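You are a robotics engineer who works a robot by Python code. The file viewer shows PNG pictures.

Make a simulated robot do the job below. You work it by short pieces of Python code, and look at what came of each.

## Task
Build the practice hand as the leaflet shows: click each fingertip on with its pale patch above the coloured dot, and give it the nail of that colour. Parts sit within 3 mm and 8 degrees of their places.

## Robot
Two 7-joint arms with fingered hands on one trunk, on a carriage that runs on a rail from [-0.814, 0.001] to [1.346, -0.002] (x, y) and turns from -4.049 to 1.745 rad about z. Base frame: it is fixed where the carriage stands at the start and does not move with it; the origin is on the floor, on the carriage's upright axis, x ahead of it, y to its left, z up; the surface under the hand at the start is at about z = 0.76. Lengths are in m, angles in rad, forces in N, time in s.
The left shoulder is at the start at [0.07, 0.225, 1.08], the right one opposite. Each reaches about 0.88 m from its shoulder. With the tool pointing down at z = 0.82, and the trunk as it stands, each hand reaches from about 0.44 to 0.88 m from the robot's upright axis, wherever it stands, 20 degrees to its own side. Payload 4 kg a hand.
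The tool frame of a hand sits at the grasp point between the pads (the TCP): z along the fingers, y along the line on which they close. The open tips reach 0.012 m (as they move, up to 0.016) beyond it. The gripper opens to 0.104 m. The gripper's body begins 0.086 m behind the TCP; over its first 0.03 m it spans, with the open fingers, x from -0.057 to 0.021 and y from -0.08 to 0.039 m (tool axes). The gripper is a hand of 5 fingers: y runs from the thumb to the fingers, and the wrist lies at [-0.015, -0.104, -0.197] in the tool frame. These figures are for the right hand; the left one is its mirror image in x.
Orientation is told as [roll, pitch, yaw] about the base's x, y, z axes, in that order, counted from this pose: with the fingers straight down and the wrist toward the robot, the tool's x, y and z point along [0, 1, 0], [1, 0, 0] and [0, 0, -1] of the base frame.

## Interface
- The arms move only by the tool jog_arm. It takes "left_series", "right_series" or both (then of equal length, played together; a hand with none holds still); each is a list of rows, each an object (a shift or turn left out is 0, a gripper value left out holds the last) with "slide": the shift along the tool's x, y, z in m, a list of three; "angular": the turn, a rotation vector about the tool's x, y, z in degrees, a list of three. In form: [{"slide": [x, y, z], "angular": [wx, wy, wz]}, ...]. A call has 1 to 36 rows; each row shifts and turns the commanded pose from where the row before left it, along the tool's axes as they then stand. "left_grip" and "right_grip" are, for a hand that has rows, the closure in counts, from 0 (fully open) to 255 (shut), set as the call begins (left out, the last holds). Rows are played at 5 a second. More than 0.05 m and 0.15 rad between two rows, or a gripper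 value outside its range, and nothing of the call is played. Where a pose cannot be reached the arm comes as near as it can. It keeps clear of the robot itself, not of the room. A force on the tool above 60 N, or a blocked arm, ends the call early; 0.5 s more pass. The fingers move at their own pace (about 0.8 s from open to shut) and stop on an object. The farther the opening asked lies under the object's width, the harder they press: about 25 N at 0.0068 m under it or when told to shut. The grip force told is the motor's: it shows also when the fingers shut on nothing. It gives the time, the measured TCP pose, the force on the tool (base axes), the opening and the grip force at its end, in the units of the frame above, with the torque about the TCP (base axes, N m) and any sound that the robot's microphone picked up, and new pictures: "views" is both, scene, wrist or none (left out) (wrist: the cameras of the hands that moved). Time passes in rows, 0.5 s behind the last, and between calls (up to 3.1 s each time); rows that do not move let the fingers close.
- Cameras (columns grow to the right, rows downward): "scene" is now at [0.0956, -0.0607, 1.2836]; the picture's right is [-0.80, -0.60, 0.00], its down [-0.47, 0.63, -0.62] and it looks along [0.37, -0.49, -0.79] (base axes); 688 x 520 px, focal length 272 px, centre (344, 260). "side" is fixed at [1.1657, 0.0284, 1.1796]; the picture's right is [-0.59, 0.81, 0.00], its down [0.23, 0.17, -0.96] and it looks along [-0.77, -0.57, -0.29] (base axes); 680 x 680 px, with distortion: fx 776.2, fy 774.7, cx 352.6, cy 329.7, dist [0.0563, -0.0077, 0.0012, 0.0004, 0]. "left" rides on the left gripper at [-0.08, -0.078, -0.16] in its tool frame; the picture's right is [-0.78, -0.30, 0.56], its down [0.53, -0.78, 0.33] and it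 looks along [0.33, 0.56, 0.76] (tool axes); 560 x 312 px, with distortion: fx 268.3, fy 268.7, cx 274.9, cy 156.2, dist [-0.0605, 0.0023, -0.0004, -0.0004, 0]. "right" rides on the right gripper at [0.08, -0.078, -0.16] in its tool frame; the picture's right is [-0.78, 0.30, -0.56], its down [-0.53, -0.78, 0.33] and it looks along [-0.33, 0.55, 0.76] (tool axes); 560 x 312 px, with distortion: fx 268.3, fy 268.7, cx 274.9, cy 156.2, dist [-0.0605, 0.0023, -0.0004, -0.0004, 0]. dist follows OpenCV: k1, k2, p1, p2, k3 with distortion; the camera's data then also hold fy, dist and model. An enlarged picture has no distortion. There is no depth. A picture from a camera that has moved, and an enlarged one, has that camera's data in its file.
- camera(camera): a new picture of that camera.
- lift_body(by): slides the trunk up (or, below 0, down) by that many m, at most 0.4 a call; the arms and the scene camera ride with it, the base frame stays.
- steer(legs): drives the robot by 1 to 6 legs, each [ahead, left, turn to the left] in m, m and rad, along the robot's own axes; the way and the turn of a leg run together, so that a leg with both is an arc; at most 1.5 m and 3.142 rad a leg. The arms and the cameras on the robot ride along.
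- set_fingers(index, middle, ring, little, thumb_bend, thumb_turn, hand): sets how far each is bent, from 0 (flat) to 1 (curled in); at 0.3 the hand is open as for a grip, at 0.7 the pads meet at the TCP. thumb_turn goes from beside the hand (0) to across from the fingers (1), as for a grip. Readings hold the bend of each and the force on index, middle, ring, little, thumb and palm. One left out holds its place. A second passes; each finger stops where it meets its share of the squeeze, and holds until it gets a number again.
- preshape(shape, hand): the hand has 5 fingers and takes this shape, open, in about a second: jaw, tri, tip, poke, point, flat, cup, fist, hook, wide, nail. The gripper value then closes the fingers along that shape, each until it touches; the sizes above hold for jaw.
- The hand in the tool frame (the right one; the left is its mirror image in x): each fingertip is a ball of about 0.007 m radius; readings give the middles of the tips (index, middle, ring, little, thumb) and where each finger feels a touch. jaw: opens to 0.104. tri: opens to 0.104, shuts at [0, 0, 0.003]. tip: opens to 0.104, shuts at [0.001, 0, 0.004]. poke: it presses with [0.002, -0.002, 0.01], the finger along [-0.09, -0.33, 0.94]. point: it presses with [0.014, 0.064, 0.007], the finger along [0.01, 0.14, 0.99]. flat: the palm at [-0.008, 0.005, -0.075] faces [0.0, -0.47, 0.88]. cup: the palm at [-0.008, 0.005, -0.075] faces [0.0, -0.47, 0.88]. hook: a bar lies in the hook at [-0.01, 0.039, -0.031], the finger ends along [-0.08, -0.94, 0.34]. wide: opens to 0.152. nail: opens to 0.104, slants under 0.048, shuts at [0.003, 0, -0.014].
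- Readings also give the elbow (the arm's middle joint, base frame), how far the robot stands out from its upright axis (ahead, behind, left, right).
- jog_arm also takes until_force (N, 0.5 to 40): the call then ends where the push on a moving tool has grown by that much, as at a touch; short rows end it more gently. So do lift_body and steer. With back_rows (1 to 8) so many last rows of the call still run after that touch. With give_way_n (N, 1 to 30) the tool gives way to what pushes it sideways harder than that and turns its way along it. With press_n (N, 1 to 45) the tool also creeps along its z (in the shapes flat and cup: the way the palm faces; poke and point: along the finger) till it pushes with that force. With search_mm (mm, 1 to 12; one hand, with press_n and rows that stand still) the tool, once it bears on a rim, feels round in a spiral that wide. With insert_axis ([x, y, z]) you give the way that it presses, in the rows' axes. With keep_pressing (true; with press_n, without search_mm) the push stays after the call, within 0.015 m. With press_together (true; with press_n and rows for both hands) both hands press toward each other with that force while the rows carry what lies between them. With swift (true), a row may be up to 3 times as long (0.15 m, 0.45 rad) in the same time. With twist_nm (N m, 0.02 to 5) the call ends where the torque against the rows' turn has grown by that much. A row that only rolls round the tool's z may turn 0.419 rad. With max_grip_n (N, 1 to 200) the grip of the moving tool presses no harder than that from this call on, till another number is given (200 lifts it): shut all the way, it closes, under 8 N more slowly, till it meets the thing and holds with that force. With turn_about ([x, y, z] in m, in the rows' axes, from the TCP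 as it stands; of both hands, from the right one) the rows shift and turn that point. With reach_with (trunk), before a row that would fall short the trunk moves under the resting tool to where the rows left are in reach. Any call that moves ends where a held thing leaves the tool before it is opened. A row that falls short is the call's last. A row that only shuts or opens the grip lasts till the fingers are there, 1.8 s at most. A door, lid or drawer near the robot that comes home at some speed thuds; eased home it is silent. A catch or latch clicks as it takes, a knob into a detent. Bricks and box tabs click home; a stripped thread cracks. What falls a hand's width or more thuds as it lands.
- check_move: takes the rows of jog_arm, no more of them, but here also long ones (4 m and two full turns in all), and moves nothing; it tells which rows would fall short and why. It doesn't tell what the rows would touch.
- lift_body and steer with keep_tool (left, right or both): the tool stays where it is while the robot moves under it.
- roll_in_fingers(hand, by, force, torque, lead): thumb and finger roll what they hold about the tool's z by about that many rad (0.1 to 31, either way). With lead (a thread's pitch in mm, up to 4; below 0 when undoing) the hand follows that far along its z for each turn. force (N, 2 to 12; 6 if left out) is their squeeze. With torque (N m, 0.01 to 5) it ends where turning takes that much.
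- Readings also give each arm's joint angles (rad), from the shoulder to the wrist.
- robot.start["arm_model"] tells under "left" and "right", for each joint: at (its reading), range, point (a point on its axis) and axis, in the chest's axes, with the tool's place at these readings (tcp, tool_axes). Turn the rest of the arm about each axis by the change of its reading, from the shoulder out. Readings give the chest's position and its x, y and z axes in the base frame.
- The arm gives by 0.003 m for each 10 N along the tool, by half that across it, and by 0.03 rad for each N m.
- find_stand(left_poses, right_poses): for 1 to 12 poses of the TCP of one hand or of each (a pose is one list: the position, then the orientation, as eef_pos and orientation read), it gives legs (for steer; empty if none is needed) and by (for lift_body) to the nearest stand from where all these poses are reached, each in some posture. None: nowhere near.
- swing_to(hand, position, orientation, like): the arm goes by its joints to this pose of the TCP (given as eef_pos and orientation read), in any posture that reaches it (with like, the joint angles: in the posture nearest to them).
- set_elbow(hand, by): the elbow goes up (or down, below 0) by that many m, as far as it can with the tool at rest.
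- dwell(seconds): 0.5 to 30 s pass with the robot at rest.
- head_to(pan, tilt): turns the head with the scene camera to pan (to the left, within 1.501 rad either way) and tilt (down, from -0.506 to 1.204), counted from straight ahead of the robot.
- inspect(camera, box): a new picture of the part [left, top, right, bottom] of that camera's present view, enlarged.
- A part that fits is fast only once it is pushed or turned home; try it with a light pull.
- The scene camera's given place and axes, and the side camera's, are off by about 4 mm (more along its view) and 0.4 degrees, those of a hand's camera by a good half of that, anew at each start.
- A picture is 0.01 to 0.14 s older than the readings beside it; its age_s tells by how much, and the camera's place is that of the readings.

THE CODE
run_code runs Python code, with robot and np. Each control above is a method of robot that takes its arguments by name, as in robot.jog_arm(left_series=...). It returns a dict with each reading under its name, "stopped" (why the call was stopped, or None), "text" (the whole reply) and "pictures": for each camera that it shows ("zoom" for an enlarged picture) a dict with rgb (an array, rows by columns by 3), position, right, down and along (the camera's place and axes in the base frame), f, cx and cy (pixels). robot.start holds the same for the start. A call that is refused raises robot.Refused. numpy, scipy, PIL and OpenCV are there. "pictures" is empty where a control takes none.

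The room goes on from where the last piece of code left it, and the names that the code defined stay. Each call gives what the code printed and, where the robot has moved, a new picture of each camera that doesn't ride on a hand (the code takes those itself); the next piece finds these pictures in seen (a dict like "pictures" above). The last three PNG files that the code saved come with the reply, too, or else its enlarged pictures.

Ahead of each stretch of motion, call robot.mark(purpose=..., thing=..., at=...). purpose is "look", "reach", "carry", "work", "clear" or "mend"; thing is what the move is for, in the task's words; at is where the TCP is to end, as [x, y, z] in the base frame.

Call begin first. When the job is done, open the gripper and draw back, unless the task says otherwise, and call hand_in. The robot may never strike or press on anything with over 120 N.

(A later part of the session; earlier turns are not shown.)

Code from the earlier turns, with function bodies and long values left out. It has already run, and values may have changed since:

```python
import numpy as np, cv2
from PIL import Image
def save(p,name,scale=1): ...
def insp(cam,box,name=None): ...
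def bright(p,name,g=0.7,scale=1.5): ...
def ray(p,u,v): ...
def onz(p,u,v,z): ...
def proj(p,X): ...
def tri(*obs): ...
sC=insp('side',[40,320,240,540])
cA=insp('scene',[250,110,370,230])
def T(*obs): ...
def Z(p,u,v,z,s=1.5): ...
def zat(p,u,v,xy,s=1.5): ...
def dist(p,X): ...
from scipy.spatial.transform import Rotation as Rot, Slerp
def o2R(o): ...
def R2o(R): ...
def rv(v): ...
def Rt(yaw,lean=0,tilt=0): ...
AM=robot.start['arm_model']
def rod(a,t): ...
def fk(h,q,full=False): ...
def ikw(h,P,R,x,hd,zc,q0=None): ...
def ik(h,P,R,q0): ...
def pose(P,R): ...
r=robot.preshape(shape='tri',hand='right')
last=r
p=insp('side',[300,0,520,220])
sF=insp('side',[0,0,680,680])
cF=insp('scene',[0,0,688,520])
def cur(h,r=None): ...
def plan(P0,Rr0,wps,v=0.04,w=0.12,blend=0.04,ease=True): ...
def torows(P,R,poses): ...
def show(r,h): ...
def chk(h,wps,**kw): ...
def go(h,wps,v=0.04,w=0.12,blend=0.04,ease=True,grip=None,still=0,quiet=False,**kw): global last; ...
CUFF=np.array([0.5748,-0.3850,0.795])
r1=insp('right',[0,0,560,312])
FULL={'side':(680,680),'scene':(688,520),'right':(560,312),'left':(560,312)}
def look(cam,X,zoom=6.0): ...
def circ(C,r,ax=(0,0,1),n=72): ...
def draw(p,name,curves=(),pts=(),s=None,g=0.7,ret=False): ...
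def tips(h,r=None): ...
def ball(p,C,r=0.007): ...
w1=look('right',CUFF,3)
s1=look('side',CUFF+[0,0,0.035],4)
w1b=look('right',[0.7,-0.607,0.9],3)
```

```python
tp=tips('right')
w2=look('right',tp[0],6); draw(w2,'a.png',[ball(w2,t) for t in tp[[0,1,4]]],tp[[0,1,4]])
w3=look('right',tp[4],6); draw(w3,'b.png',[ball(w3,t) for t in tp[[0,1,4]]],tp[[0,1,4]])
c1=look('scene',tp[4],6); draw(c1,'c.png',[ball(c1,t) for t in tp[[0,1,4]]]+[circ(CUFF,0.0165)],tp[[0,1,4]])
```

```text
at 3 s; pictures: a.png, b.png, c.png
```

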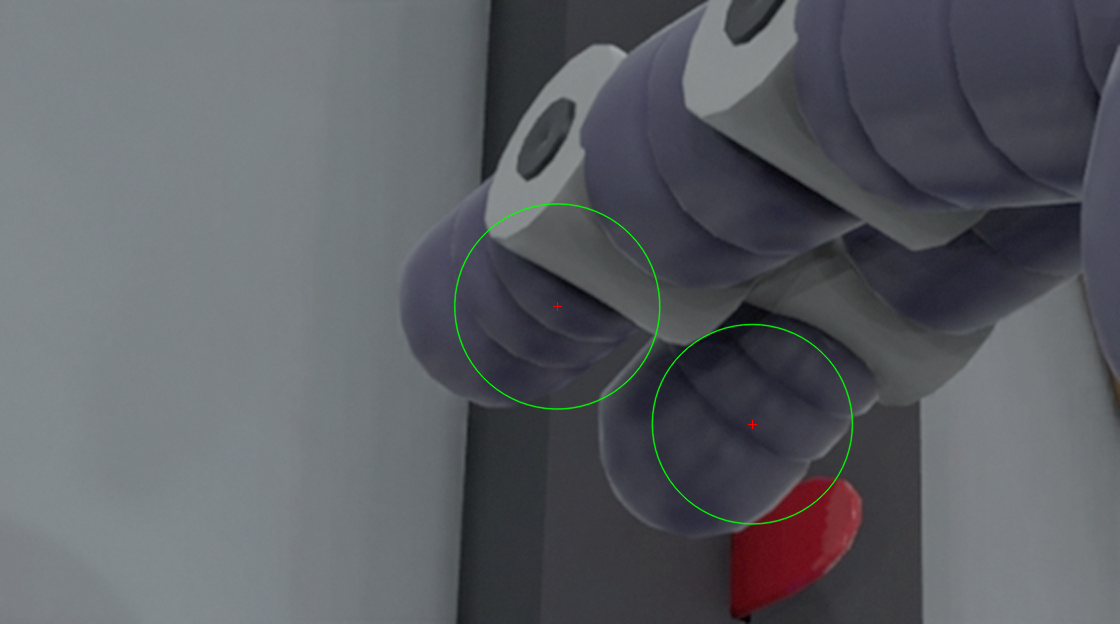

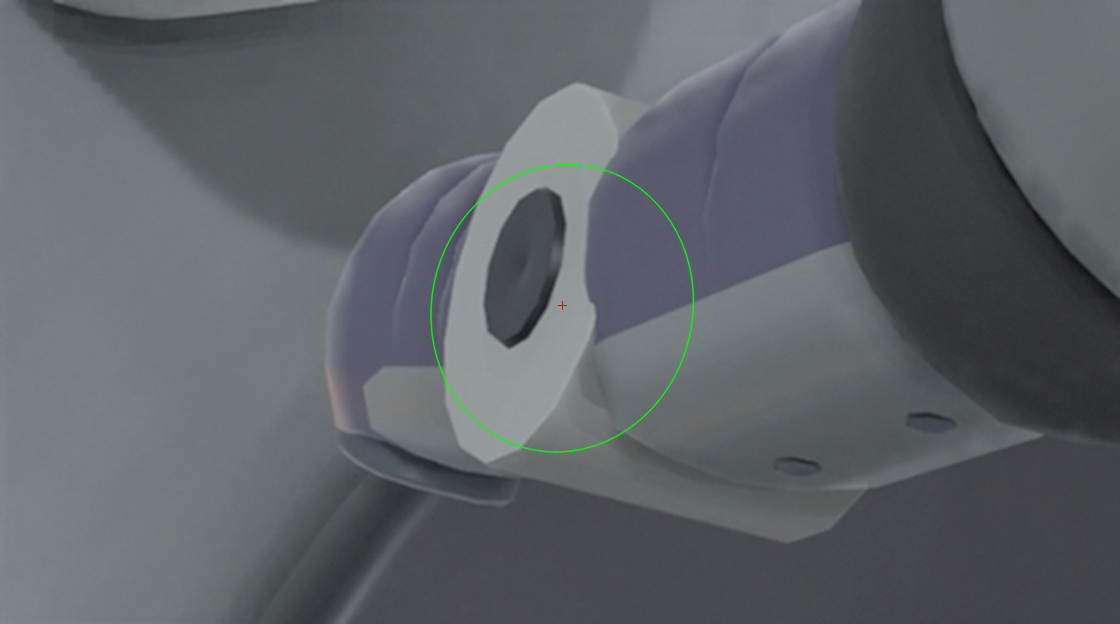

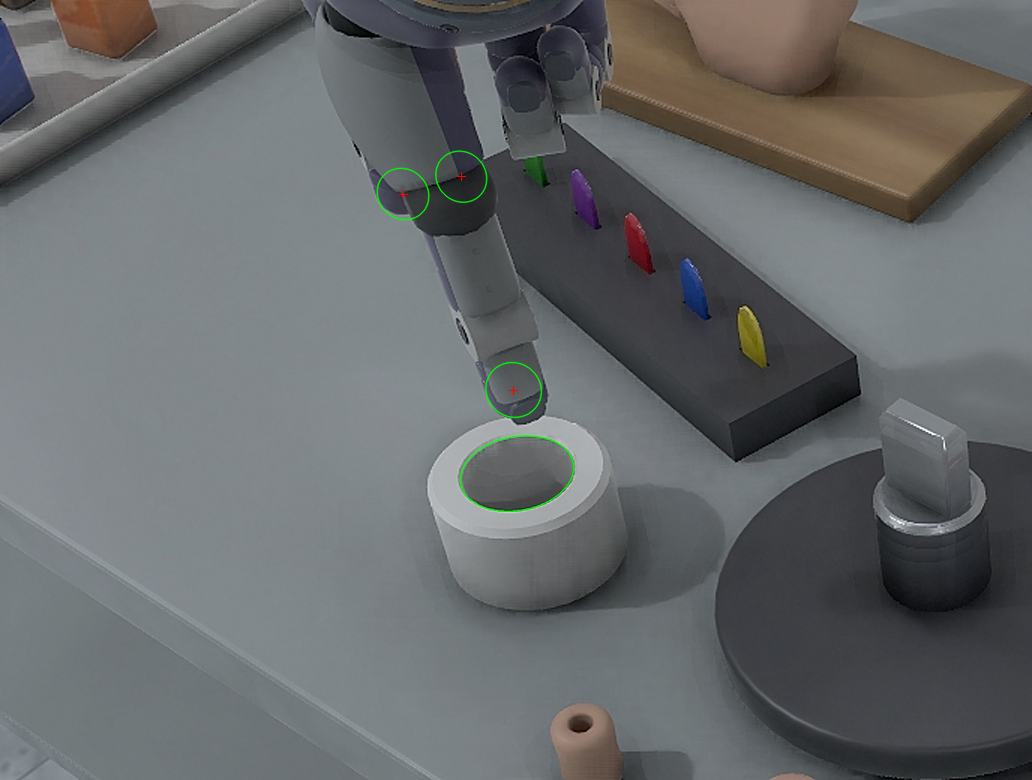

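```python
go('right',[([0.5750,-0.3853,0.7865],Rt(-30))],v=0.03)
go('right',[],grip=255,still=1,max_grip_n=10)
print(last['right_fingertips']); print(last['text'][-600:])
tp=tips('right')
w4=look('right',CUFF,3); draw(w4,'a.png',[circ(CUFF,0.0165)]+[ball(w4,t) for t in tp[[0,1,4]]],[CUFF])
s4=look('side',CUFF,6); draw(s4,'b.png',[circ(CUFF,0.0165)]+[ball(s4,t) for t in tp[[0,1,4]]],[CUFF])
```

```text
t 5.0 stop None | pos [0.5757, -0.3848, 0.7846] ori [ -0.11  -0.29 -29.79] F [1.0, -0.1, 0.0] T [-0.01, -0.02, -0.01] w 0.0864 gf 0.1 ff [0.0, 0.1, 0.0, 0.0, 0.0, 0.0] elb [0.2672, -0.4826, 1.1781] chest z 1.0789
   >> right joints allow a turn about the tool's z of: [1.047, -1.92]
   + right joints allow a turn about the tool's z of [1.047, -1.92]
t 7.5 stop None | pos [0.5748, -0.3854, 0.7849] ori [ -0.11  -0.29 -29.79] F [-0.7, -0.8, -0.5] T [0.0, 0.02, 0.0] w 0.0429 gf 9.4 ff [4.9, 5.5, 0.0, 0.0, 10.4, 0.0] elb [0.2672, -0.4826, 1.1781] chest z 1.0789
   >> right joints allow a turn about the tool's z of: [1.047, -1.92]
   + left_mean force [-0.14, 0.21, -0.05]
   + right_mean force [-0.09, -0.06, -0.24]
   + right_touch [[0.0067, 0.0186, 0.0033], [-0.008, 0.0195, 0.0043], None, None, [0.0001, -0.0332, 0.003]]
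   + right joints allow a turn about the tool's z of [1.047, -1.92]
[[0.0093, 0.0238, 0.0038], [-0.0086, 0.0238, 0.0042], [-0.0255, -0.0072, -0.0594], [-0.0361, -0.0066, -0.0653], [0.0007, -0.0382, 0.0028]]
4], [-0.0361, -0.0066, -0.0653], [0.0007, -0.0382, 0.0028]]
right_touch: [[0.0067, 0.0186, 0.0033], [-0.008, 0.0195, 0.0043], -, -, [0.0001, -0.0332, 0.003]]
right_joint angles: [-1.016, 2.25, 0.478, 1.824, 0.935, -0.824, 1.768]
right_elbow: [0.2672, -0.4826, 1.1781]
right joints allow a turn about the tool's z of: [1.047, -1.92]
trunk travel left (down, up): [-0.575, 0.365]
robot x, y, heading: [-0.0005, 0.0014, 0.005]
stands out: [1.566, 1.034, 0.29, 0.564]
chest position: [0.0007, 0.0003, 1.0789]
chest axes: [[1.0, 0.0, 0.0], [0.0, 1.0, 0.0], [0.0, 0.0, 1.0]]
head pan, tilt: [-0.927, 0.906]
at 7 s; pictures: scene, side, a.png, b.png
```

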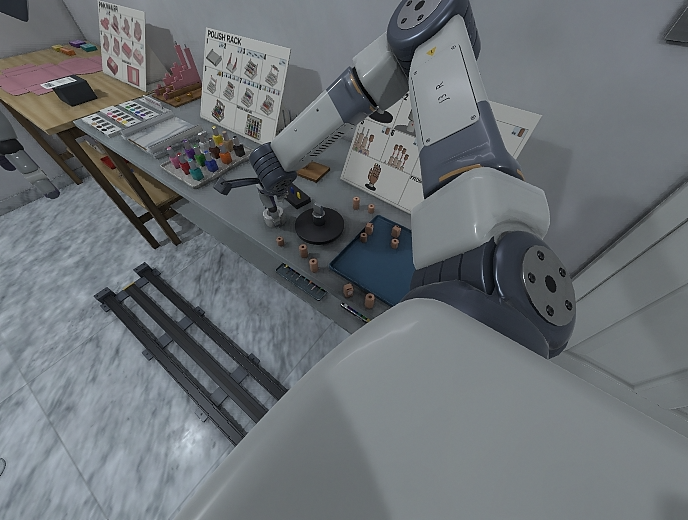

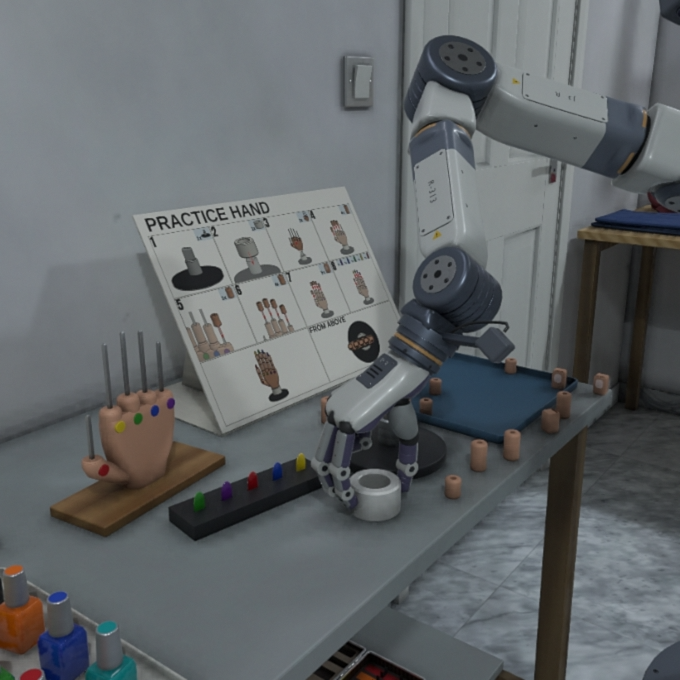

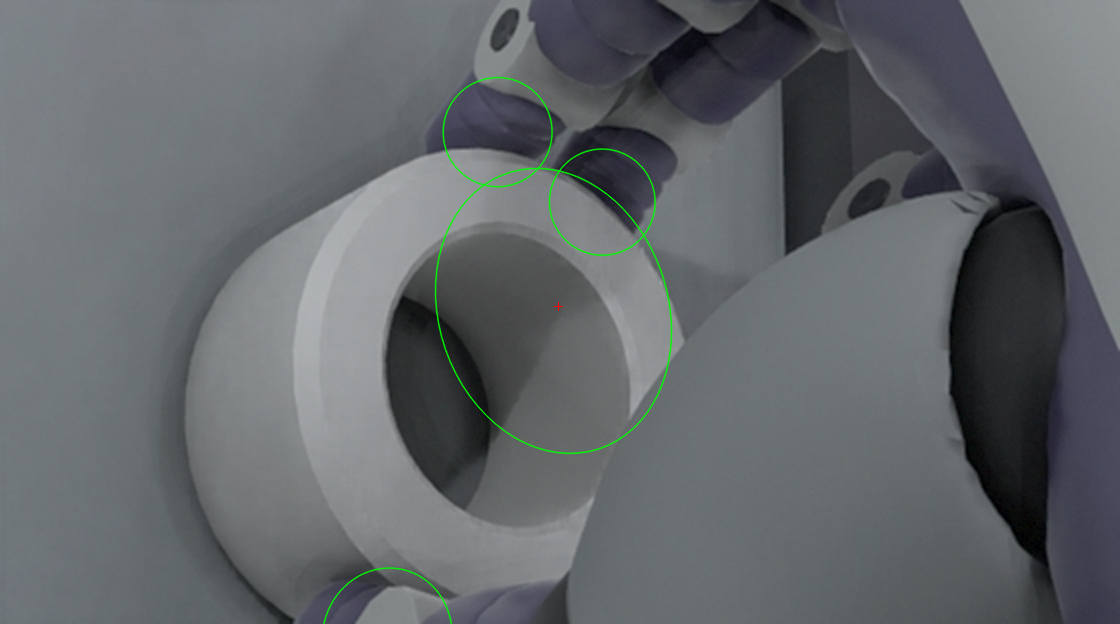

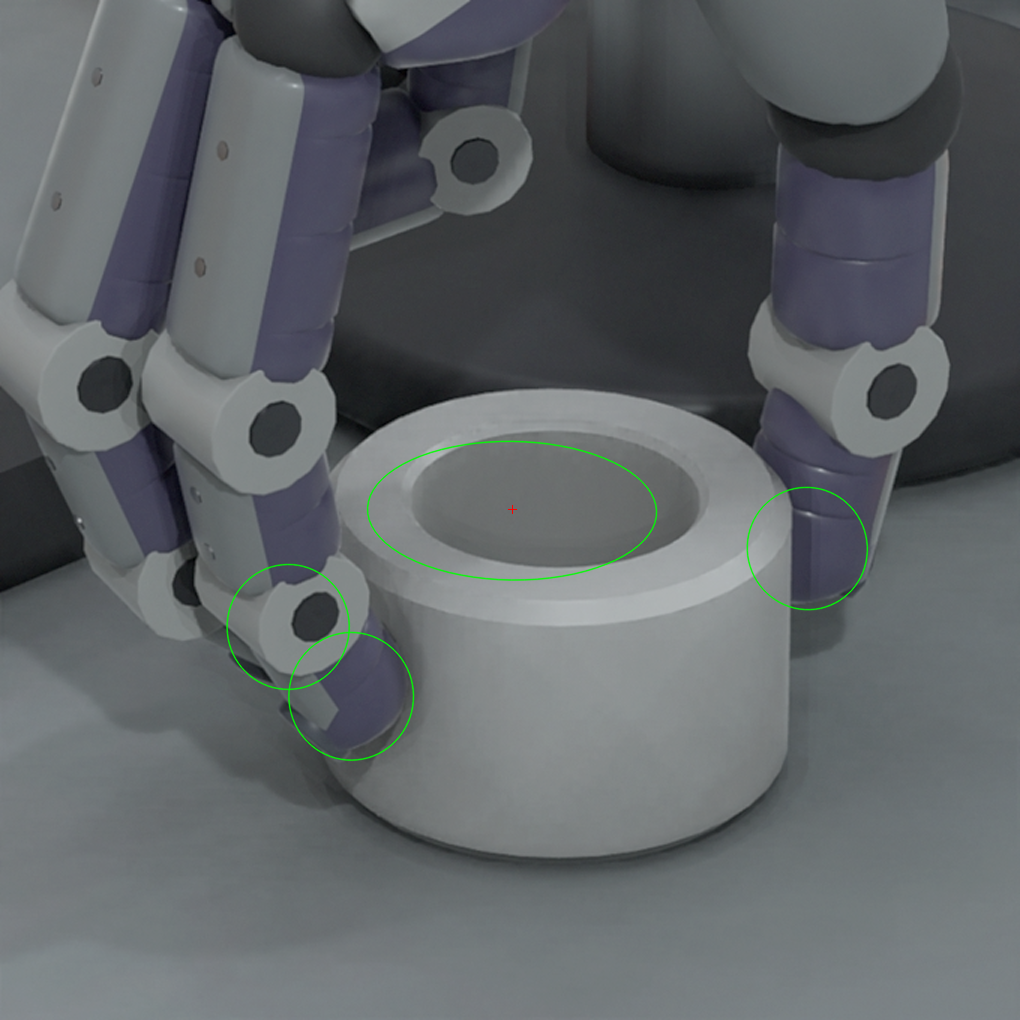

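```python
CMD={'right':(np.array([0.5751,-0.3851,0.7852]),Rt(-29.9)),'left':cur('left')}
LOG=[]
def resync(h,g=1.0):
    P,R=CMD[h]; Pm,Rm=cur(h)
    CMD[h]=(P+g*(Pm-P), rv(g*Rot.from_matrix(Rm@R.T).as_rotvec())@R)
def chk(h,wps,**kw):
    P,R=CMD[h]; rows=torows(P,R,plan(P,R,wps,**kw)); r=robot.check_move(**{h+'_series':rows}); print(len(rows),'rows:',r['text'].split('\n'+h+' fingertips')[0].replace('\n',' | ')); return r
def show(r,h):
    print('t',r['time'],'stop',r['stopped'],'| pos',r[h+'_eef_pos'],'ori',np.round(np.degrees(r[h+'_orientation']),2),'F',r.get(h+'_mean force',r[h+'_contact_force']),'T',r[h+'_wrist_torque'],'w',r[h+'_gripper_width'],'gf',r[h+'_gripper_force'],'ff',r[h+'_finger forces'],'elb',r[h+'_elbow'],'cz',r['chest position'][2])
    known=('time','left_','right_','trunk travel','robot x','stands out','chest ','head pan','right joints allow','left joints allow')
    for l in r['text'].split('\n'):
        if l and not l.startswith(known): print('   >>',l)
def go(h,wps,v=0.04,w=0.12,blend=0.04,ease=True,grip=None,still=0,quiet=False,gain=0.25,**kw):
    global last
    P,R=CMD[h]; poses=plan(P,R,wps,v,w,blend,ease) if wps else []
    rows=torows(P,R,poses)
    rows+=[{'slide':[0,0,0],'angular':[0,0,0]}]*still
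    a={h+'_series':rows}
    if grip is not None: a[h+'_grip']=int(round(grip))
    last=robot.jog_arm(**a,**kw)
    if poses: CMD[h]=poses[-1]
    Pm,Rm=cur(h); dP=Pm-CMD[h][0]; dR=Rot.from_matrix(Rm@CMD[h][1].T).as_rotvec()
    LOG.append((last['time'],h,CMD[h][0].copy(),dP,dR,last['stopped']))
    if not quiet: show(last,h); print('   meas-cmd mm',np.round(dP*1000,1),'deg',np.round(np.degrees(dR),2))
    if last['stopped'] or 'press_n' in kw or 'give_way_n' in kw or np.linalg.norm(dP)>0.006: resync(h,1.0)
    elif poses and gain: resync(h,gain)
    return last
def rel(h,d,rot=None,about=None,**kw):
    P,R=CMD[h]; Pn=P+np.array(d,float); Rn=R
    if rot is not None:
        Q=rv(np.radians(rot)); Rn=Q@R
        if about is not None: Pn=Pn+(np.array(about)-P)-Q@(np.array(about)-P)
    kw.setdefault('gain',0); kw.setdefault('v',0.015)
    return go(h,[(Pn,Rn)],**kw)
POST=np.array([0.4565,-0.4357,0.8417])
R=Rt(-30); off=R@np.array([0.0003,-0.0066,0])
tgt=np.r_[POST[:2]-off[:2],0.871]
robot.mark(purpose='carry',thing='cuff',at=[float(tgt[0]),float(tgt[1]),0.805])
P=CMD['right'][0]
go('right',[(P+[0,0,0.095],R),(tgt+[0,0,0.01],R),(tgt,R)],v=0.035,blend=0.04)
print(last['right_fingertips'])
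Cb=np.r_[POST[:2],0.849]
s5=look('side',Cb,6); draw(s5,'a.png',[circ(Cb+[0,0,0.002],0.027),circ(Cb+[0,0,0.032],0.0165),circ(np.r_[POST[:2],0.783],0.016)],[POST])
c5=look('scene',Cb,6); draw(c5,'b.png',[circ(Cb+[0,0,0.002],0.027),circ(Cb+[0,0,0.032],0.0165),circ(np.r_[POST[:2],0.783],0.016)],[POST])
w5=look('right',Cb,2.5); draw(w5,'c.png',[circ(Cb+[0,0,0.002],0.027),circ(Cb+[0,0,0.032],0.0165),circ(np.r_[POST[:2],0.783],0.016)],[POST])
```

```text
t 9.8 stop None | pos [0.4644, -0.4382, 0.8721] ori [ -0.11  -0.29 -29.79] F [0.5, -0.1, 0.2] T [0.0, -0.06, -0.02] w 0.0427 gf 9.9 ff [4.8, 5.3, 0.1, 0.0, 10.2, 0.0] elb [0.0873, -0.5628, 1.0824] cz 1.0829
   meas-cmd mm [2.3 1.1 1.1] deg [-0.24 -0.19  0.21]
[[0.0095, 0.023, 0.0033], [-0.0086, 0.0238, 0.0042], [-0.0254, -0.0049, -0.065], [-0.0369, -0.0048, -0.0703], [0.0007, -0.0382, 0.0028]]
at 10 s; pictures: scene, side, a.png, b.png, c.png
```

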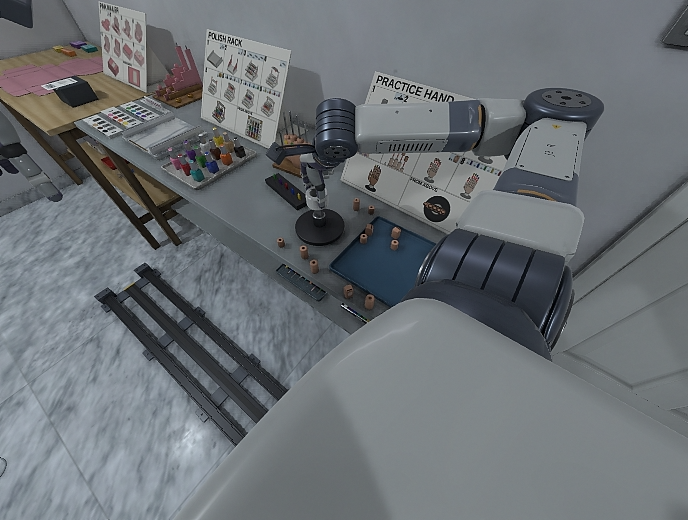

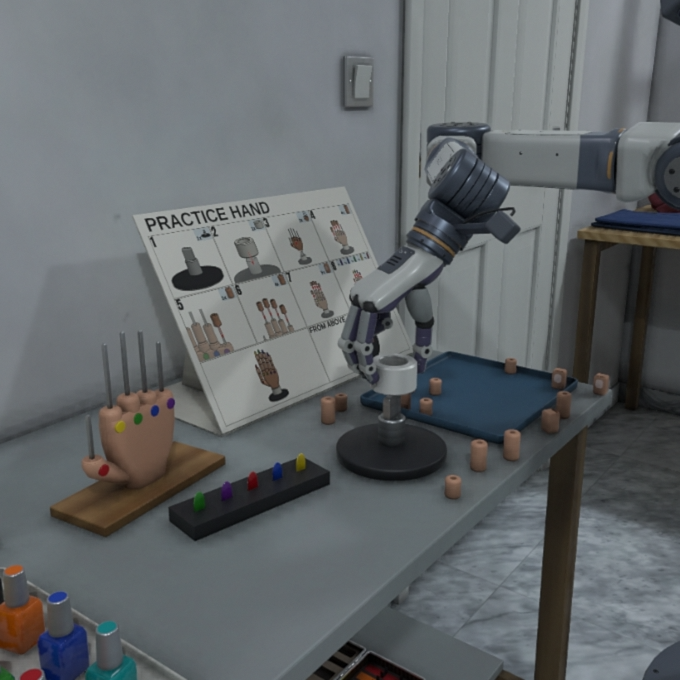

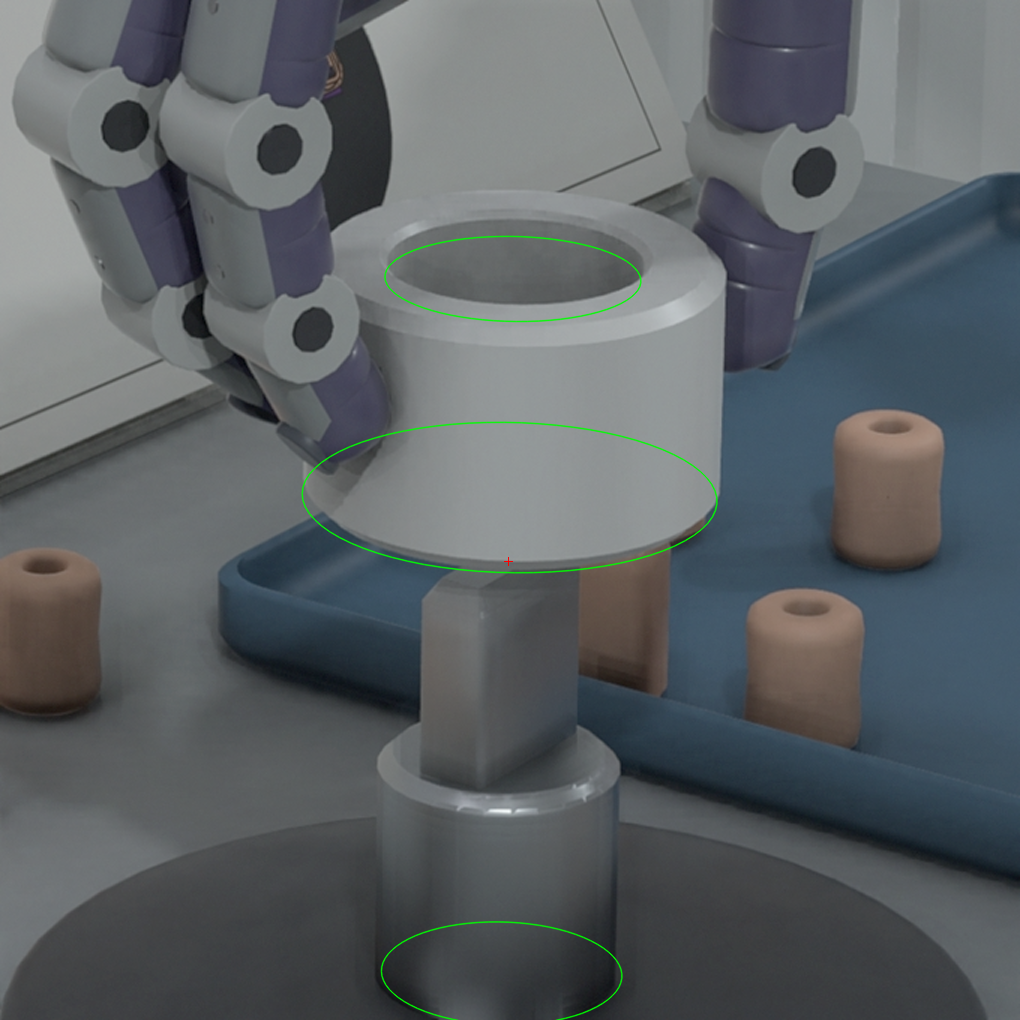

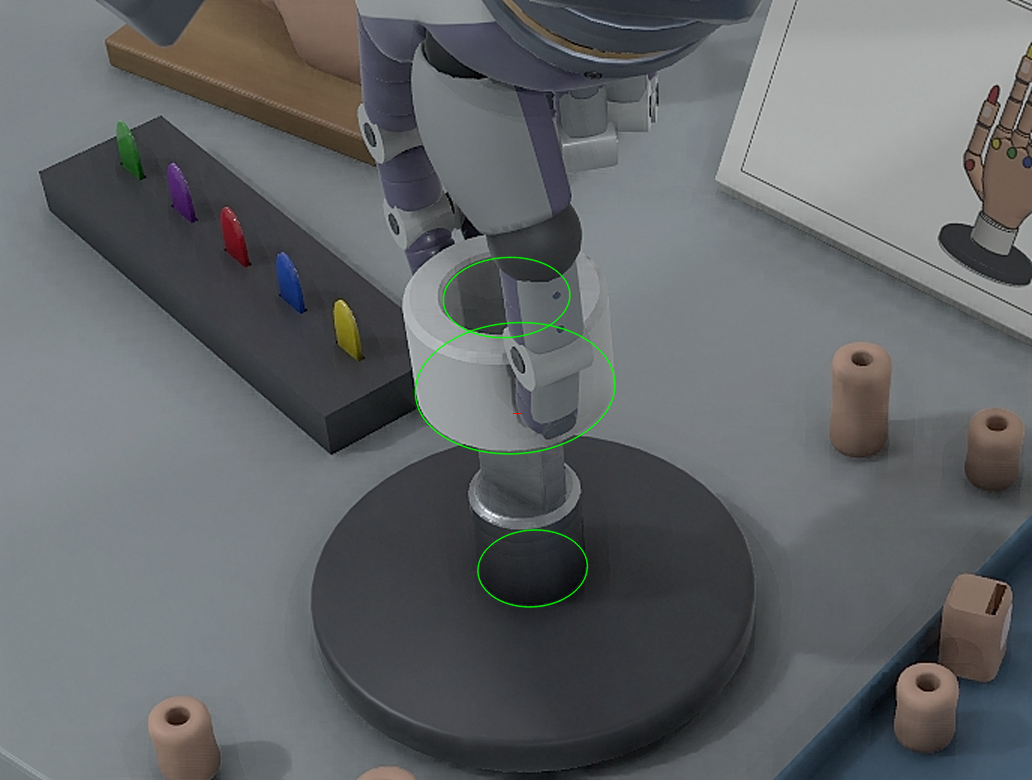

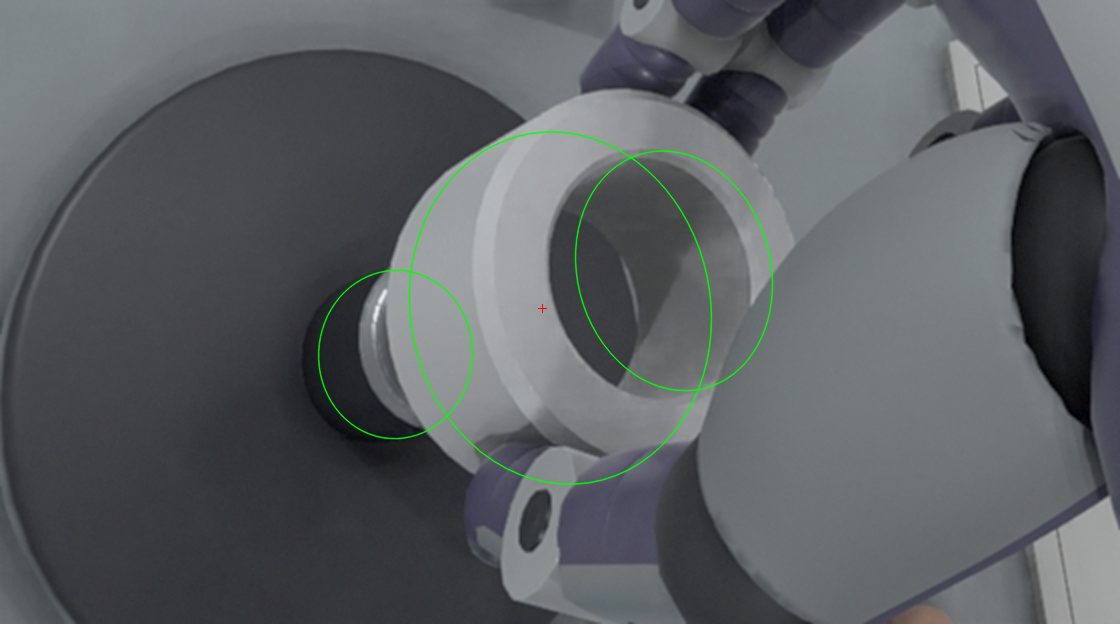

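```python
P,R=CMD['right']
go('right',[(P+[0.0007,-0.0006,-0.01],R),(P+[0.0007,-0.0006,-0.05],R)],v=0.02,gain=0)
P,R=CMD['right']
go('right',[(P+[0,0,-0.022],R)],v=0.004,ease=False,until_force=3)
s6=look('side',np.r_[POST[:2],0.81],6); draw(s6,'a.png',[circ(np.r_[POST[:2],0.785],0.027)],[POST])
```

```text
t 11.1 stop None | pos [0.4639, -0.4388, 0.8218] ori [ -0.11  -0.29 -29.79] F [-0.2, -0.5, -0.1] T [0.0, 0.03, 0.0] w 0.0427 gf 10.0 ff [4.8, 5.3, 0.1, 0.1, 10.3, 0.1] elb [0.1057, -0.5599, 1.112] cz 1.0801
   meas-cmd mm [0.6 0.8 0.5] deg [-0.18 -0.14  0.15]
t 12.9 stop stopped in row 6 (right hand): the force on the tool changed by as much as was asked; the commanded pose now lies on the row's line, as far along as the tool got | pos [0.4633, -0.4389, 0.8049] ori [ -0.06  -0.29 -29.79] F [0.4, 0.0, 0.4] T [-0.01, -0.04, 0.0] w 0.0427 gf 9.5 ff [5.1, 5.6, 0.0, 0.0, 10.2, 0.0] elb [0.1146, -0.5591, 1.1185] cz 1.0801
   >> stopped in row 6 (right hand): the force on the tool changed by as much as was asked; the commanded pose now lies on the row's line, as far along as the tool got
   meas-cmd mm [-0.   0.7  5.6] deg [-0.13 -0.17  0.15]
at 13 s; pictures: scene, side, a.png
```

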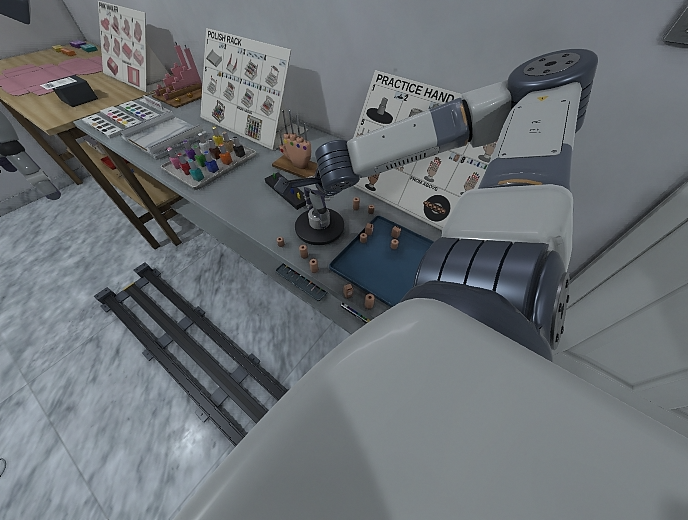

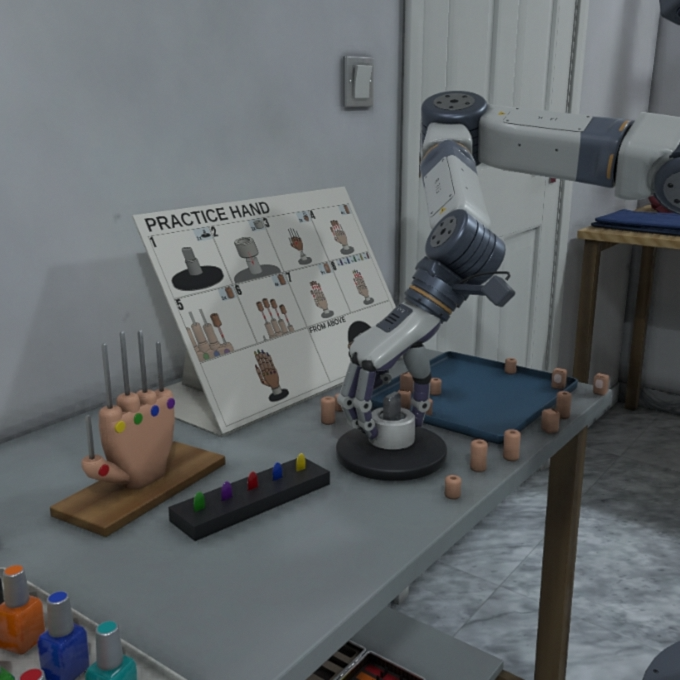

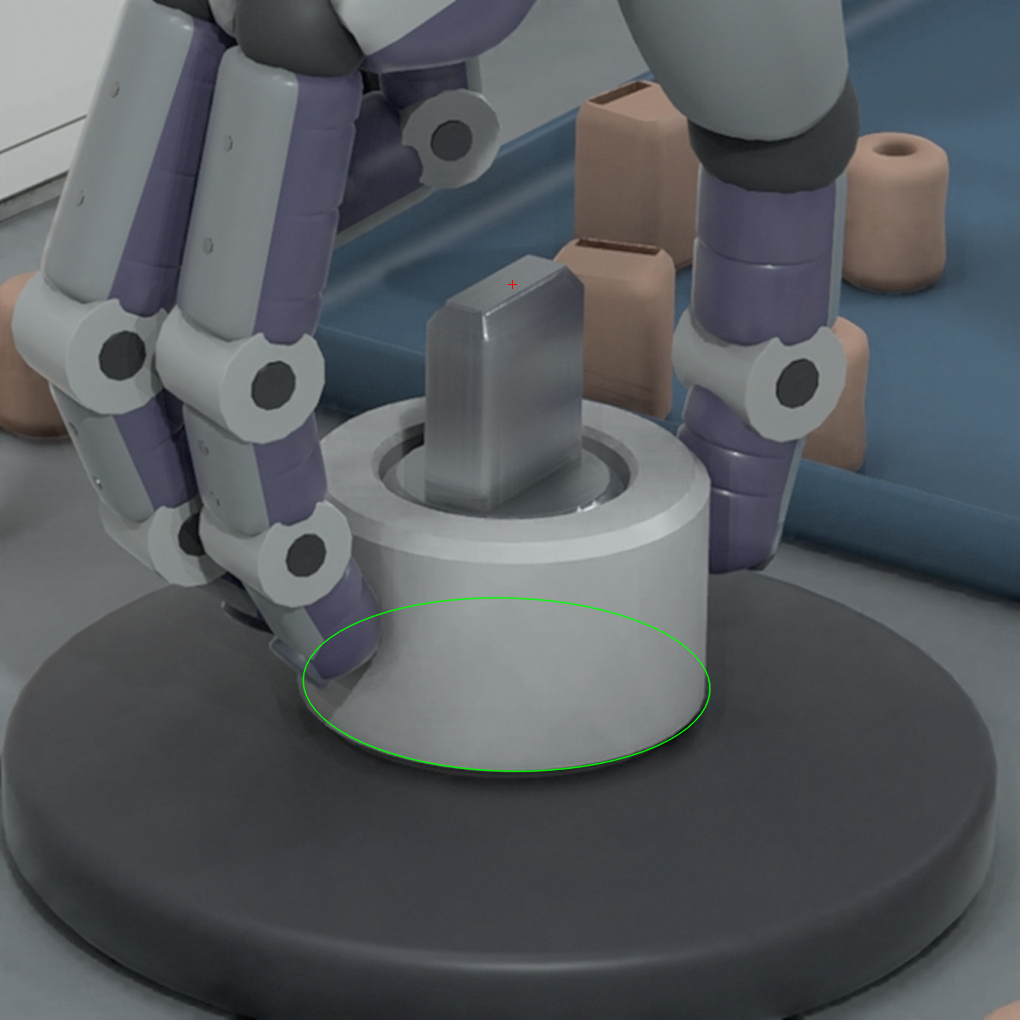

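```python
def onplane(p,u,v,X0,n,s=1.5):
    o,d=ray(p,u/s,v/s); n=np.array(n,float); return o+d*((np.array(X0)-o)@n)/(d@n)
P,R=cur('right')
for n,(u,v),x in [('ring DIP',(450,138),-0.018),('idx DIP',(306,555),0.017),('idx PIP',(272,384),0.018),('thumb IP',(796,382),0.009)]:
    X=onplane(s6,u,v,P+R[:,0]*x,R[:,0]); print(n,R.T@(X-P))
a=np.radians(5.4); ex=np.array([np.cos(a),np.sin(a),0]); ey=np.array([-np.sin(a),np.cos(a),0]); PC=np.array([0.6833,-0.6094,0.773])
def pl(p,u,v,off=0,s=1.5):
    X=onplane(p,u,v,PC+ey*off,ey,s)-PC; return np.round([X@ex*1000,X[2]*1000],1)
print('scene right edge',[pl(cA,*q) for q in [(523,222),(524,270),(522,305),(505,345),(503,365)]])
print('side right edge',[pl(sC,*q) for q in [(660,350),(666,450),(660,560),(632,660),(627,705)]])
print('rod tops',[pl(sC,*q) for q in [(268,439),(342,108),(424,52),(506,48),(588,100)]])
print('rod bases',[pl(sC,*q) for q in [(287,640),(369,405),(449,346),(528,332),(604,328)]])
print('front bottom',[zat(sC,*q,PC[:2]) for q in [(540,767)]],onz(sC,500/1.5,781/1.5,0.773)-PC,onz(sC,570/1.5,752/1.5,0.773)-PC,onz(cA,430/1.5,376/1.5,0.773)-PC,onz(cA,470/1.5,383/1.5,0.773)-PC)
print(last['right_fingertips'])
```

```text
ring DIP [-0.018  -0.0064 -0.0515]
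idx DIP [ 0.017   0.0304 -0.0123]
idx PIP [ 0.018   0.0359 -0.0371]
thumb IP [ 0.009  -0.0447 -0.0208]
scene right edge [array([-51.3,  88.3]), array([-49.1,  64.2]), array([-45.7,  45.3]), array([-32.6,  19.8]), array([-29.8,   7.9])]
side right edge [array([-52.2,  82.2]), array([-51.8,  56.3]), array([-47.1,  28.9]), array([-35.4,   7.1]), array([-32.6,  -3.8])]
rod tops [array([ 64.5, 101.9]), array([ 36.3, 168.2]), array([ 12.4, 174.4]), array([-11.3, 169.1]), array([-35. , 150.3])]
rod bases [array([65.2, 55.1]), array([36.8, 99.8]), array([ 12.8, 105.5]), array([-10.8, 100.9]), array([-34.6,  93.9])]
front bottom [array([ 0.6814, -0.608 ,  0.767 ])] [0.015  0.0085 0.    ] [-0.0039  0.0105  0.    ] [0.0018 0.0175 0.    ] [-0.0182  0.01    0.    ]
[[0.0095, 0.023, 0.0033], [-0.0086, 0.0238, 0.0042], [-0.0254, -0.0049, -0.065], [-0.0369, -0.0048, -0.0703], [0.0007, -0.0382, 0.0028]]
at 13 s; pictures: none, as the robot has not moved
```

```python
Rp=Rt(-84.6,55)
G=PC+ex*(-0.014)+[0,0,0.046]
pre=G+ex*(-0.022)+[0,0,0.06]
P,R=CMD['right']
wps=[(P+[0,0,0.085],R),([0.56,-0.52,0.965],Rt(-65,35)),(G+ex*(-0.045)+[0,0,0.125],Rp),(pre,Rp)]
chk('right',wps)
r=robot.check_move(right_series=torows(P,R,wps+[(G,Rp),(G+[0,0,0.09],Rp),([0.442,-0.436,0.90],Rt(-88.7,55)),([0.442,-0.436,0.86],Rt(-88.7,55))])); print(r['text'][:600])
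```

```text
17 rows: every row is in reach
Traceback (most recent call last):
  File "code19", line 8, in <module>
    r=robot.check_move(right_series=torows(P,R,wps+[(G,Rp),(G+[0,0,0.09],Rp),([0.442,-0.436,0.90],Rt(-88.7,55)),([0.442,-0.436,0.86],Rt(-88.7,55))])); print(r['text'][:600])
                                    ~~~~~~^^^^^^^^^^^^^^^^^^^^^^^^^^^^^^^^^^^^^^^^^^^^^^^^^^^^^^^^^^^^^^^^^^^^^^^^^^^^^^^^^^^^^^^^^^^^^^^^^^^^^^^^^^
  File "code12", line 33, in torows
    rows.append({'slide':[float(x) for x in R.T@(Pn-P)],'angular':[float(x) for x in np.degrees(Rot.from_matrix(R.T@Rn).as_rotvec())]}); P,R=Pn,Rn
                                                 ~~^~
TypeError: unsupported operand type(s) for -: 'list' and 'list'
at 13 s; pictures: scene, side
```

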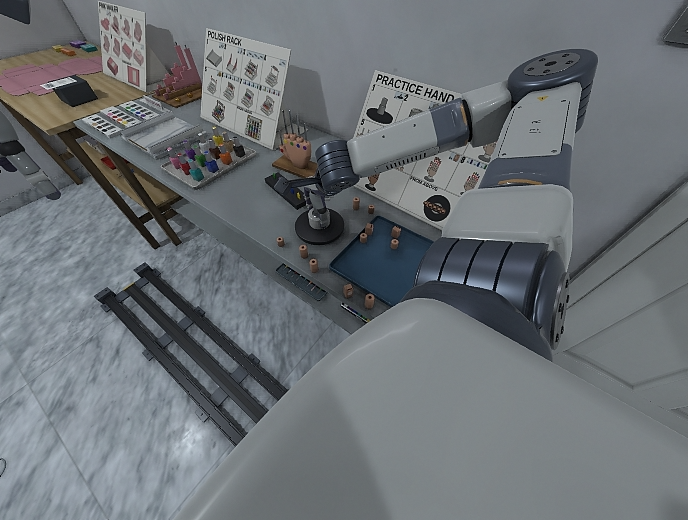

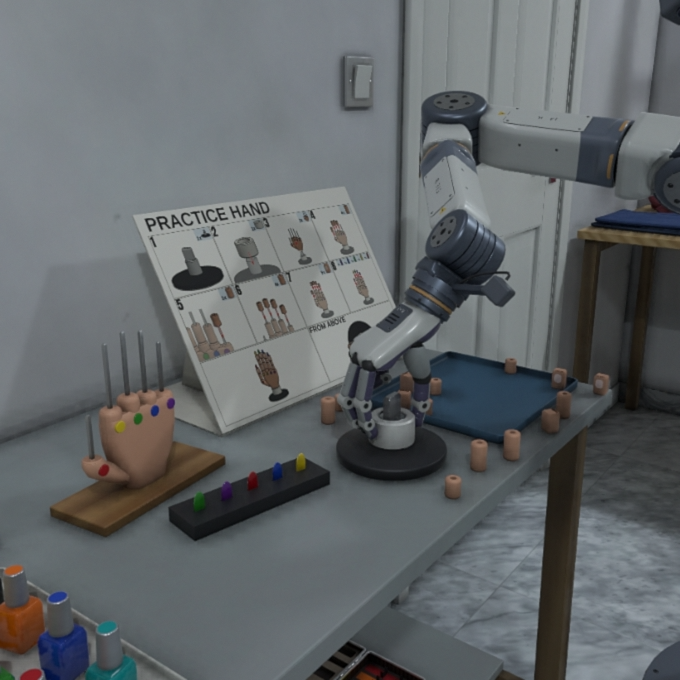

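```python
def chkl(h,wps):
    P,R=CMD[h]; r=robot.check_move(**{h+'_series':torows(P,R,[(np.array(a,float),b) for a,b in wps])}); print(r['text'][:700]); return r
chkl('right',wps+[(G,Rp),(G+[0,0,0.09],Rp),([0.442,-0.436,0.90],Rt(-88.7,55)),([0.442,-0.436,0.86],Rt(-88.7,55))])
for zc in (1.08,1.16,1.22):
  for PP,RR in [(G,Rp),([0.442,-0.436,0.86],Rt(-88.7,55))]:
    q,e,m,el,pts=ikw('right',PP,RR,0,0,zc,last['right_joint angles']); print(zc,np.round(q,2),round(e,4),round(m,2),el)
```

```text
right hand would fall short: row 5, 7 (row 5: joint 1, 7 at its end (1 is at the shoulder); short by 0.041 m and 0.0 rad; another posture of the arm reaches the last pose; with reach_with the robot looks for a place from which the rows are in reach)
right fingertips at the last pose, as now bent (base frame): [[0.45, -0.459, 0.864], [0.441, -0.46, 0.85], [0.374, -0.432, 0.876], [0.362, -0.433, 0.87], [0.444, -0.398, 0.858]]
1.08 [ 0.46  0.46  0.37  1.36  0.01 -0.88  1.4 ] 0.0 0.86 [ 0.2202 -0.3828  0.8182]
1.08 [-0.18  0.22  0.39  2.47 -0.18 -1.37  1.62] 0.0001 0.05 [ 0.0277 -0.3074  0.7522]
1.16 [ 0.42  0.4   0.41  1.2  -0.03 -0.66  1.4 ] 0.0 0.8 [ 0.2136 -0.3643  0.8844]
1.16 [-0.35  0.2   0.32  2.31 -0.3  -1.09  1.8 ] 0.0001 0.2 [-0.0254 -0.2971  0.8411]
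1.22 [ 0.43  0.37  0.43  1.02 -0.08 -0.48  1.4 ] 0.0 0.77 [ 0.2178 -0.3549  0.942 ]
1.22 [-0.4   0.16  0.29  2.17 -0.4  -0.91  1.91] 0.0 0.35 [-0.0418 -0.2841  0.9037]
at 13 s; pictures: scene, side
```

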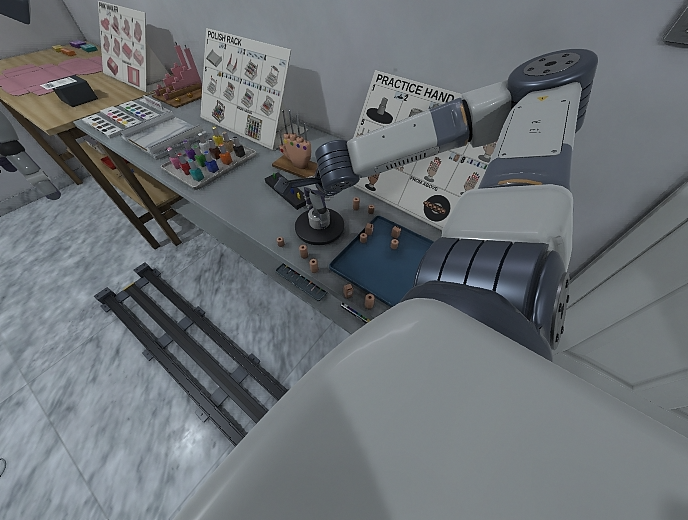

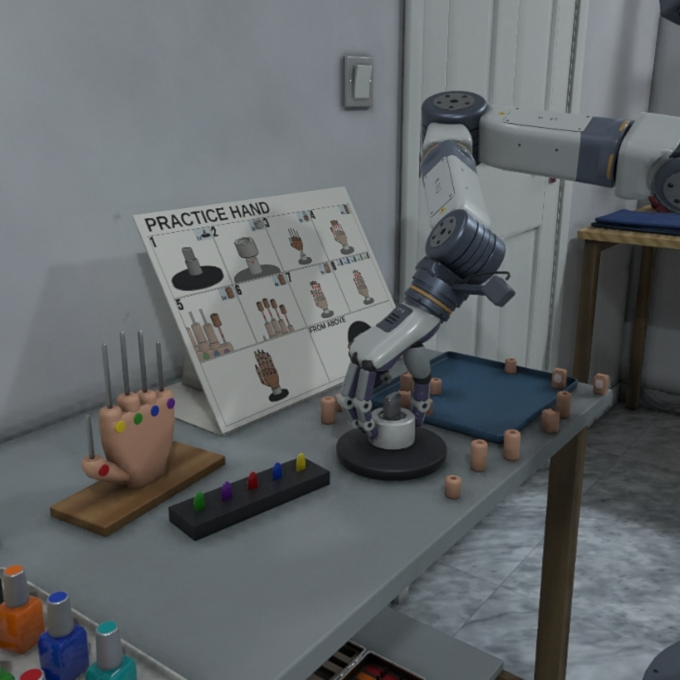

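```python
print(last['right_joint angles'])
def manifold(h,P,R,x,hd,zc,q0,n=14,step=0.25):
    Rc=rv([0,0,np.radians(hd)]); c=np.array([x,0,zc]); Pl=Rc.T@(np.array(P)-c); Rl=Rc.T@R
    q,e,m=ik(h,Pl,Rl,q0); out=[]; rg=np.array(AM[h]['range'])
    for sg in (-1,1):
        qq=q.copy(); prev=None; o=[]
        for k in range(n):
            for it in range(8):
                p,r,pts,axs=fk(h,qq,True); J=np.vstack([np.cross(axs,p-pts).T,0.3*axs.T])
                qq=qq+np.linalg.pinv(J)@np.r_[Pl-p,0.3*Rot.from_matrix(Rl@r.T).as_rotvec()]
            mg=np.min(np.minimum(qq-rg[:,0],rg[:,1]-qq))
            if mg<-0.05: break
            o.append((qq.copy(),mg,Rc@pts[3]+c))
            N=np.linalg.svd(J)[2][-1]
            if prev is None: N=N*sg*np.sign(N[1])
            elif N@prev<0: N=-N
            prev=N; qq=qq+step*N
        out=o[::-1]+out if sg<0 else out+o[1:]
    return out
for PP,RR in [(G,Rp),([0.442,-0.436,0.86],Rt(-88.7,55))]:
    for q,m,el in manifold('right',PP,RR,0,0,1.08,last['right_joint angles'],step=0.35): print(np.round(q,2),round(m,2),el)
    print()
```

```text
[-0.501, 1.728, 0.147, 2.143, 0.787, -1.03, 1.484]
[ 1.83  0.25  2.49  1.36 -0.14 -0.55 -1.24] 0.08 [ 0.3901 -0.32    1.1473]
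[ 1.73  0.15  2.33  1.36 -0.2  -0.57 -0.97] 0.24 [ 0.4021 -0.2886  1.1206]
[ 1.62  0.06  2.16  1.36 -0.24 -0.6  -0.71] 0.41 [ 0.4086 -0.2613  1.0866]
[ 1.5  -0.01  1.97  1.36 -0.27 -0.64 -0.46] 0.39 [ 0.4087 -0.2398  1.0469]
[ 1.36 -0.05  1.78  1.36 -0.28 -0.68 -0.21] 0.35 [ 0.4019 -0.226   1.0035]
[ 1.21 -0.07  1.57  1.36 -0.27 -0.73  0.02] 0.33 [ 0.3883 -0.2212  0.9589]
[ 1.06 -0.05  1.36  1.36 -0.25 -0.77  0.25] 0.35 [ 0.3684 -0.2262  0.9158]
[ 0.91 -0.01  1.16  1.36 -0.21 -0.81  0.48] 0.4 [ 0.343  -0.2411  0.8769]
[ 0.77  0.07  0.95  1.36 -0.16 -0.84  0.71] 0.47 [ 0.3133 -0.2659  0.8452]
[ 0.65  0.18  0.75  1.36 -0.11 -0.86  0.94] 0.58 [ 0.2813 -0.2994  0.8234]
[ 0.54  0.31  0.56  1.36 -0.05 -0.88  1.17] 0.71 [ 0.2494 -0.3394  0.814 ]
[ 0.46  0.46  0.37  1.36  0.01 -0.88  1.4 ] 0.86 [ 0.2202 -0.3828  0.8182]
[ 0.41  0.62  0.18  1.36  0.07 -0.87  1.63] 1.02 [ 0.1963 -0.4259  0.8357]
[ 0.39  0.78 -0.02  1.36  0.13 -0.85  1.85] 1.15 [ 0.1798 -0.4646  0.8642]
[ 0.42  0.93 -0.24  1.36  0.18 -0.83  2.06] 0.94 [ 0.1713 -0.4953  0.8993]
[ 0.5   1.06 -0.48  1.36  0.22 -0.8   2.25] 0.75 [ 0.1699 -0.5164  0.9346]
[ 0.64  1.14 -0.74  1.36  0.24 -0.78  2.41] 0.59 [ 0.1728 -0.5289  0.9656]
[ 0.81  1.2  -1.01  1.36  0.26 -0.75  2.54] 0.47 [ 0.1778 -0.5357  0.9912]
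[ 0.99  1.23 -1.28  1.36  0.27 -0.73  2.64] 0.36 [ 0.1836 -0.539   1.0128]
[ 1.19  1.24 -1.55  1.36  0.27 -0.71  2.75] 0.26 [ 0.1903 -0.5401  1.0322]
[ 1.39  1.23 -1.82  1.36  0.28 -0.7   2.85] 0.15 [ 0.198  -0.5393  1.051 ]
[ 1.58  1.21 -2.09  1.36  0.28 -0.68  2.96] 0.04 [ 0.2074 -0.5365  1.0706]

[ 0.16 -0.35  0.72  2.47 -0.19 -1.24  0.91] 0.05 [ 0.1373 -0.1208  0.7628]
[ 0.03 -0.18  0.59  2.47 -0.2  -1.28  1.14] 0.05 [ 0.0958 -0.1754  0.744 ]
[-0.09  0.01  0.48  2.47 -0.2  -1.33  1.38] 0.05 [ 0.0582 -0.2391  0.7399]
[-0.18  0.22  0.39  2.47 -0.18 -1.37  1.62] 0.05 [ 0.0277 -0.3073  0.7522]
[-0.27  0.44  0.32  2.47 -0.16 -1.42  1.87] 0.05 [ 0.0072 -0.3754  0.7809]
[-0.35  0.66  0.26  2.47 -0.13 -1.45  2.11] 0.05 [-0.0018 -0.4384  0.8244]
[-0.42  0.89  0.21  2.47 -0.09 -1.48  2.36] 0.05 [ 0.0016 -0.4919  0.8797]
[-0.5   1.12  0.17  2.47 -0.04 -1.49  2.6 ] 0.05 [ 0.017  -0.5323  0.9431]
[-0.62  1.33  0.19  2.47  0.   -1.5   2.83] 0.05 [ 0.0417 -0.5564  1.0067]
[-0.78  1.45  0.29  2.47  0.03 -1.5   2.96] 0.04 [ 0.0584 -0.5632  1.0411]
[-1.02  1.5   0.51  2.47  0.04 -1.49  3.02] -0.02 [ 0.0676 -0.5649  1.058 ]
at 13 s; pictures: none, as the robot has not moved
```

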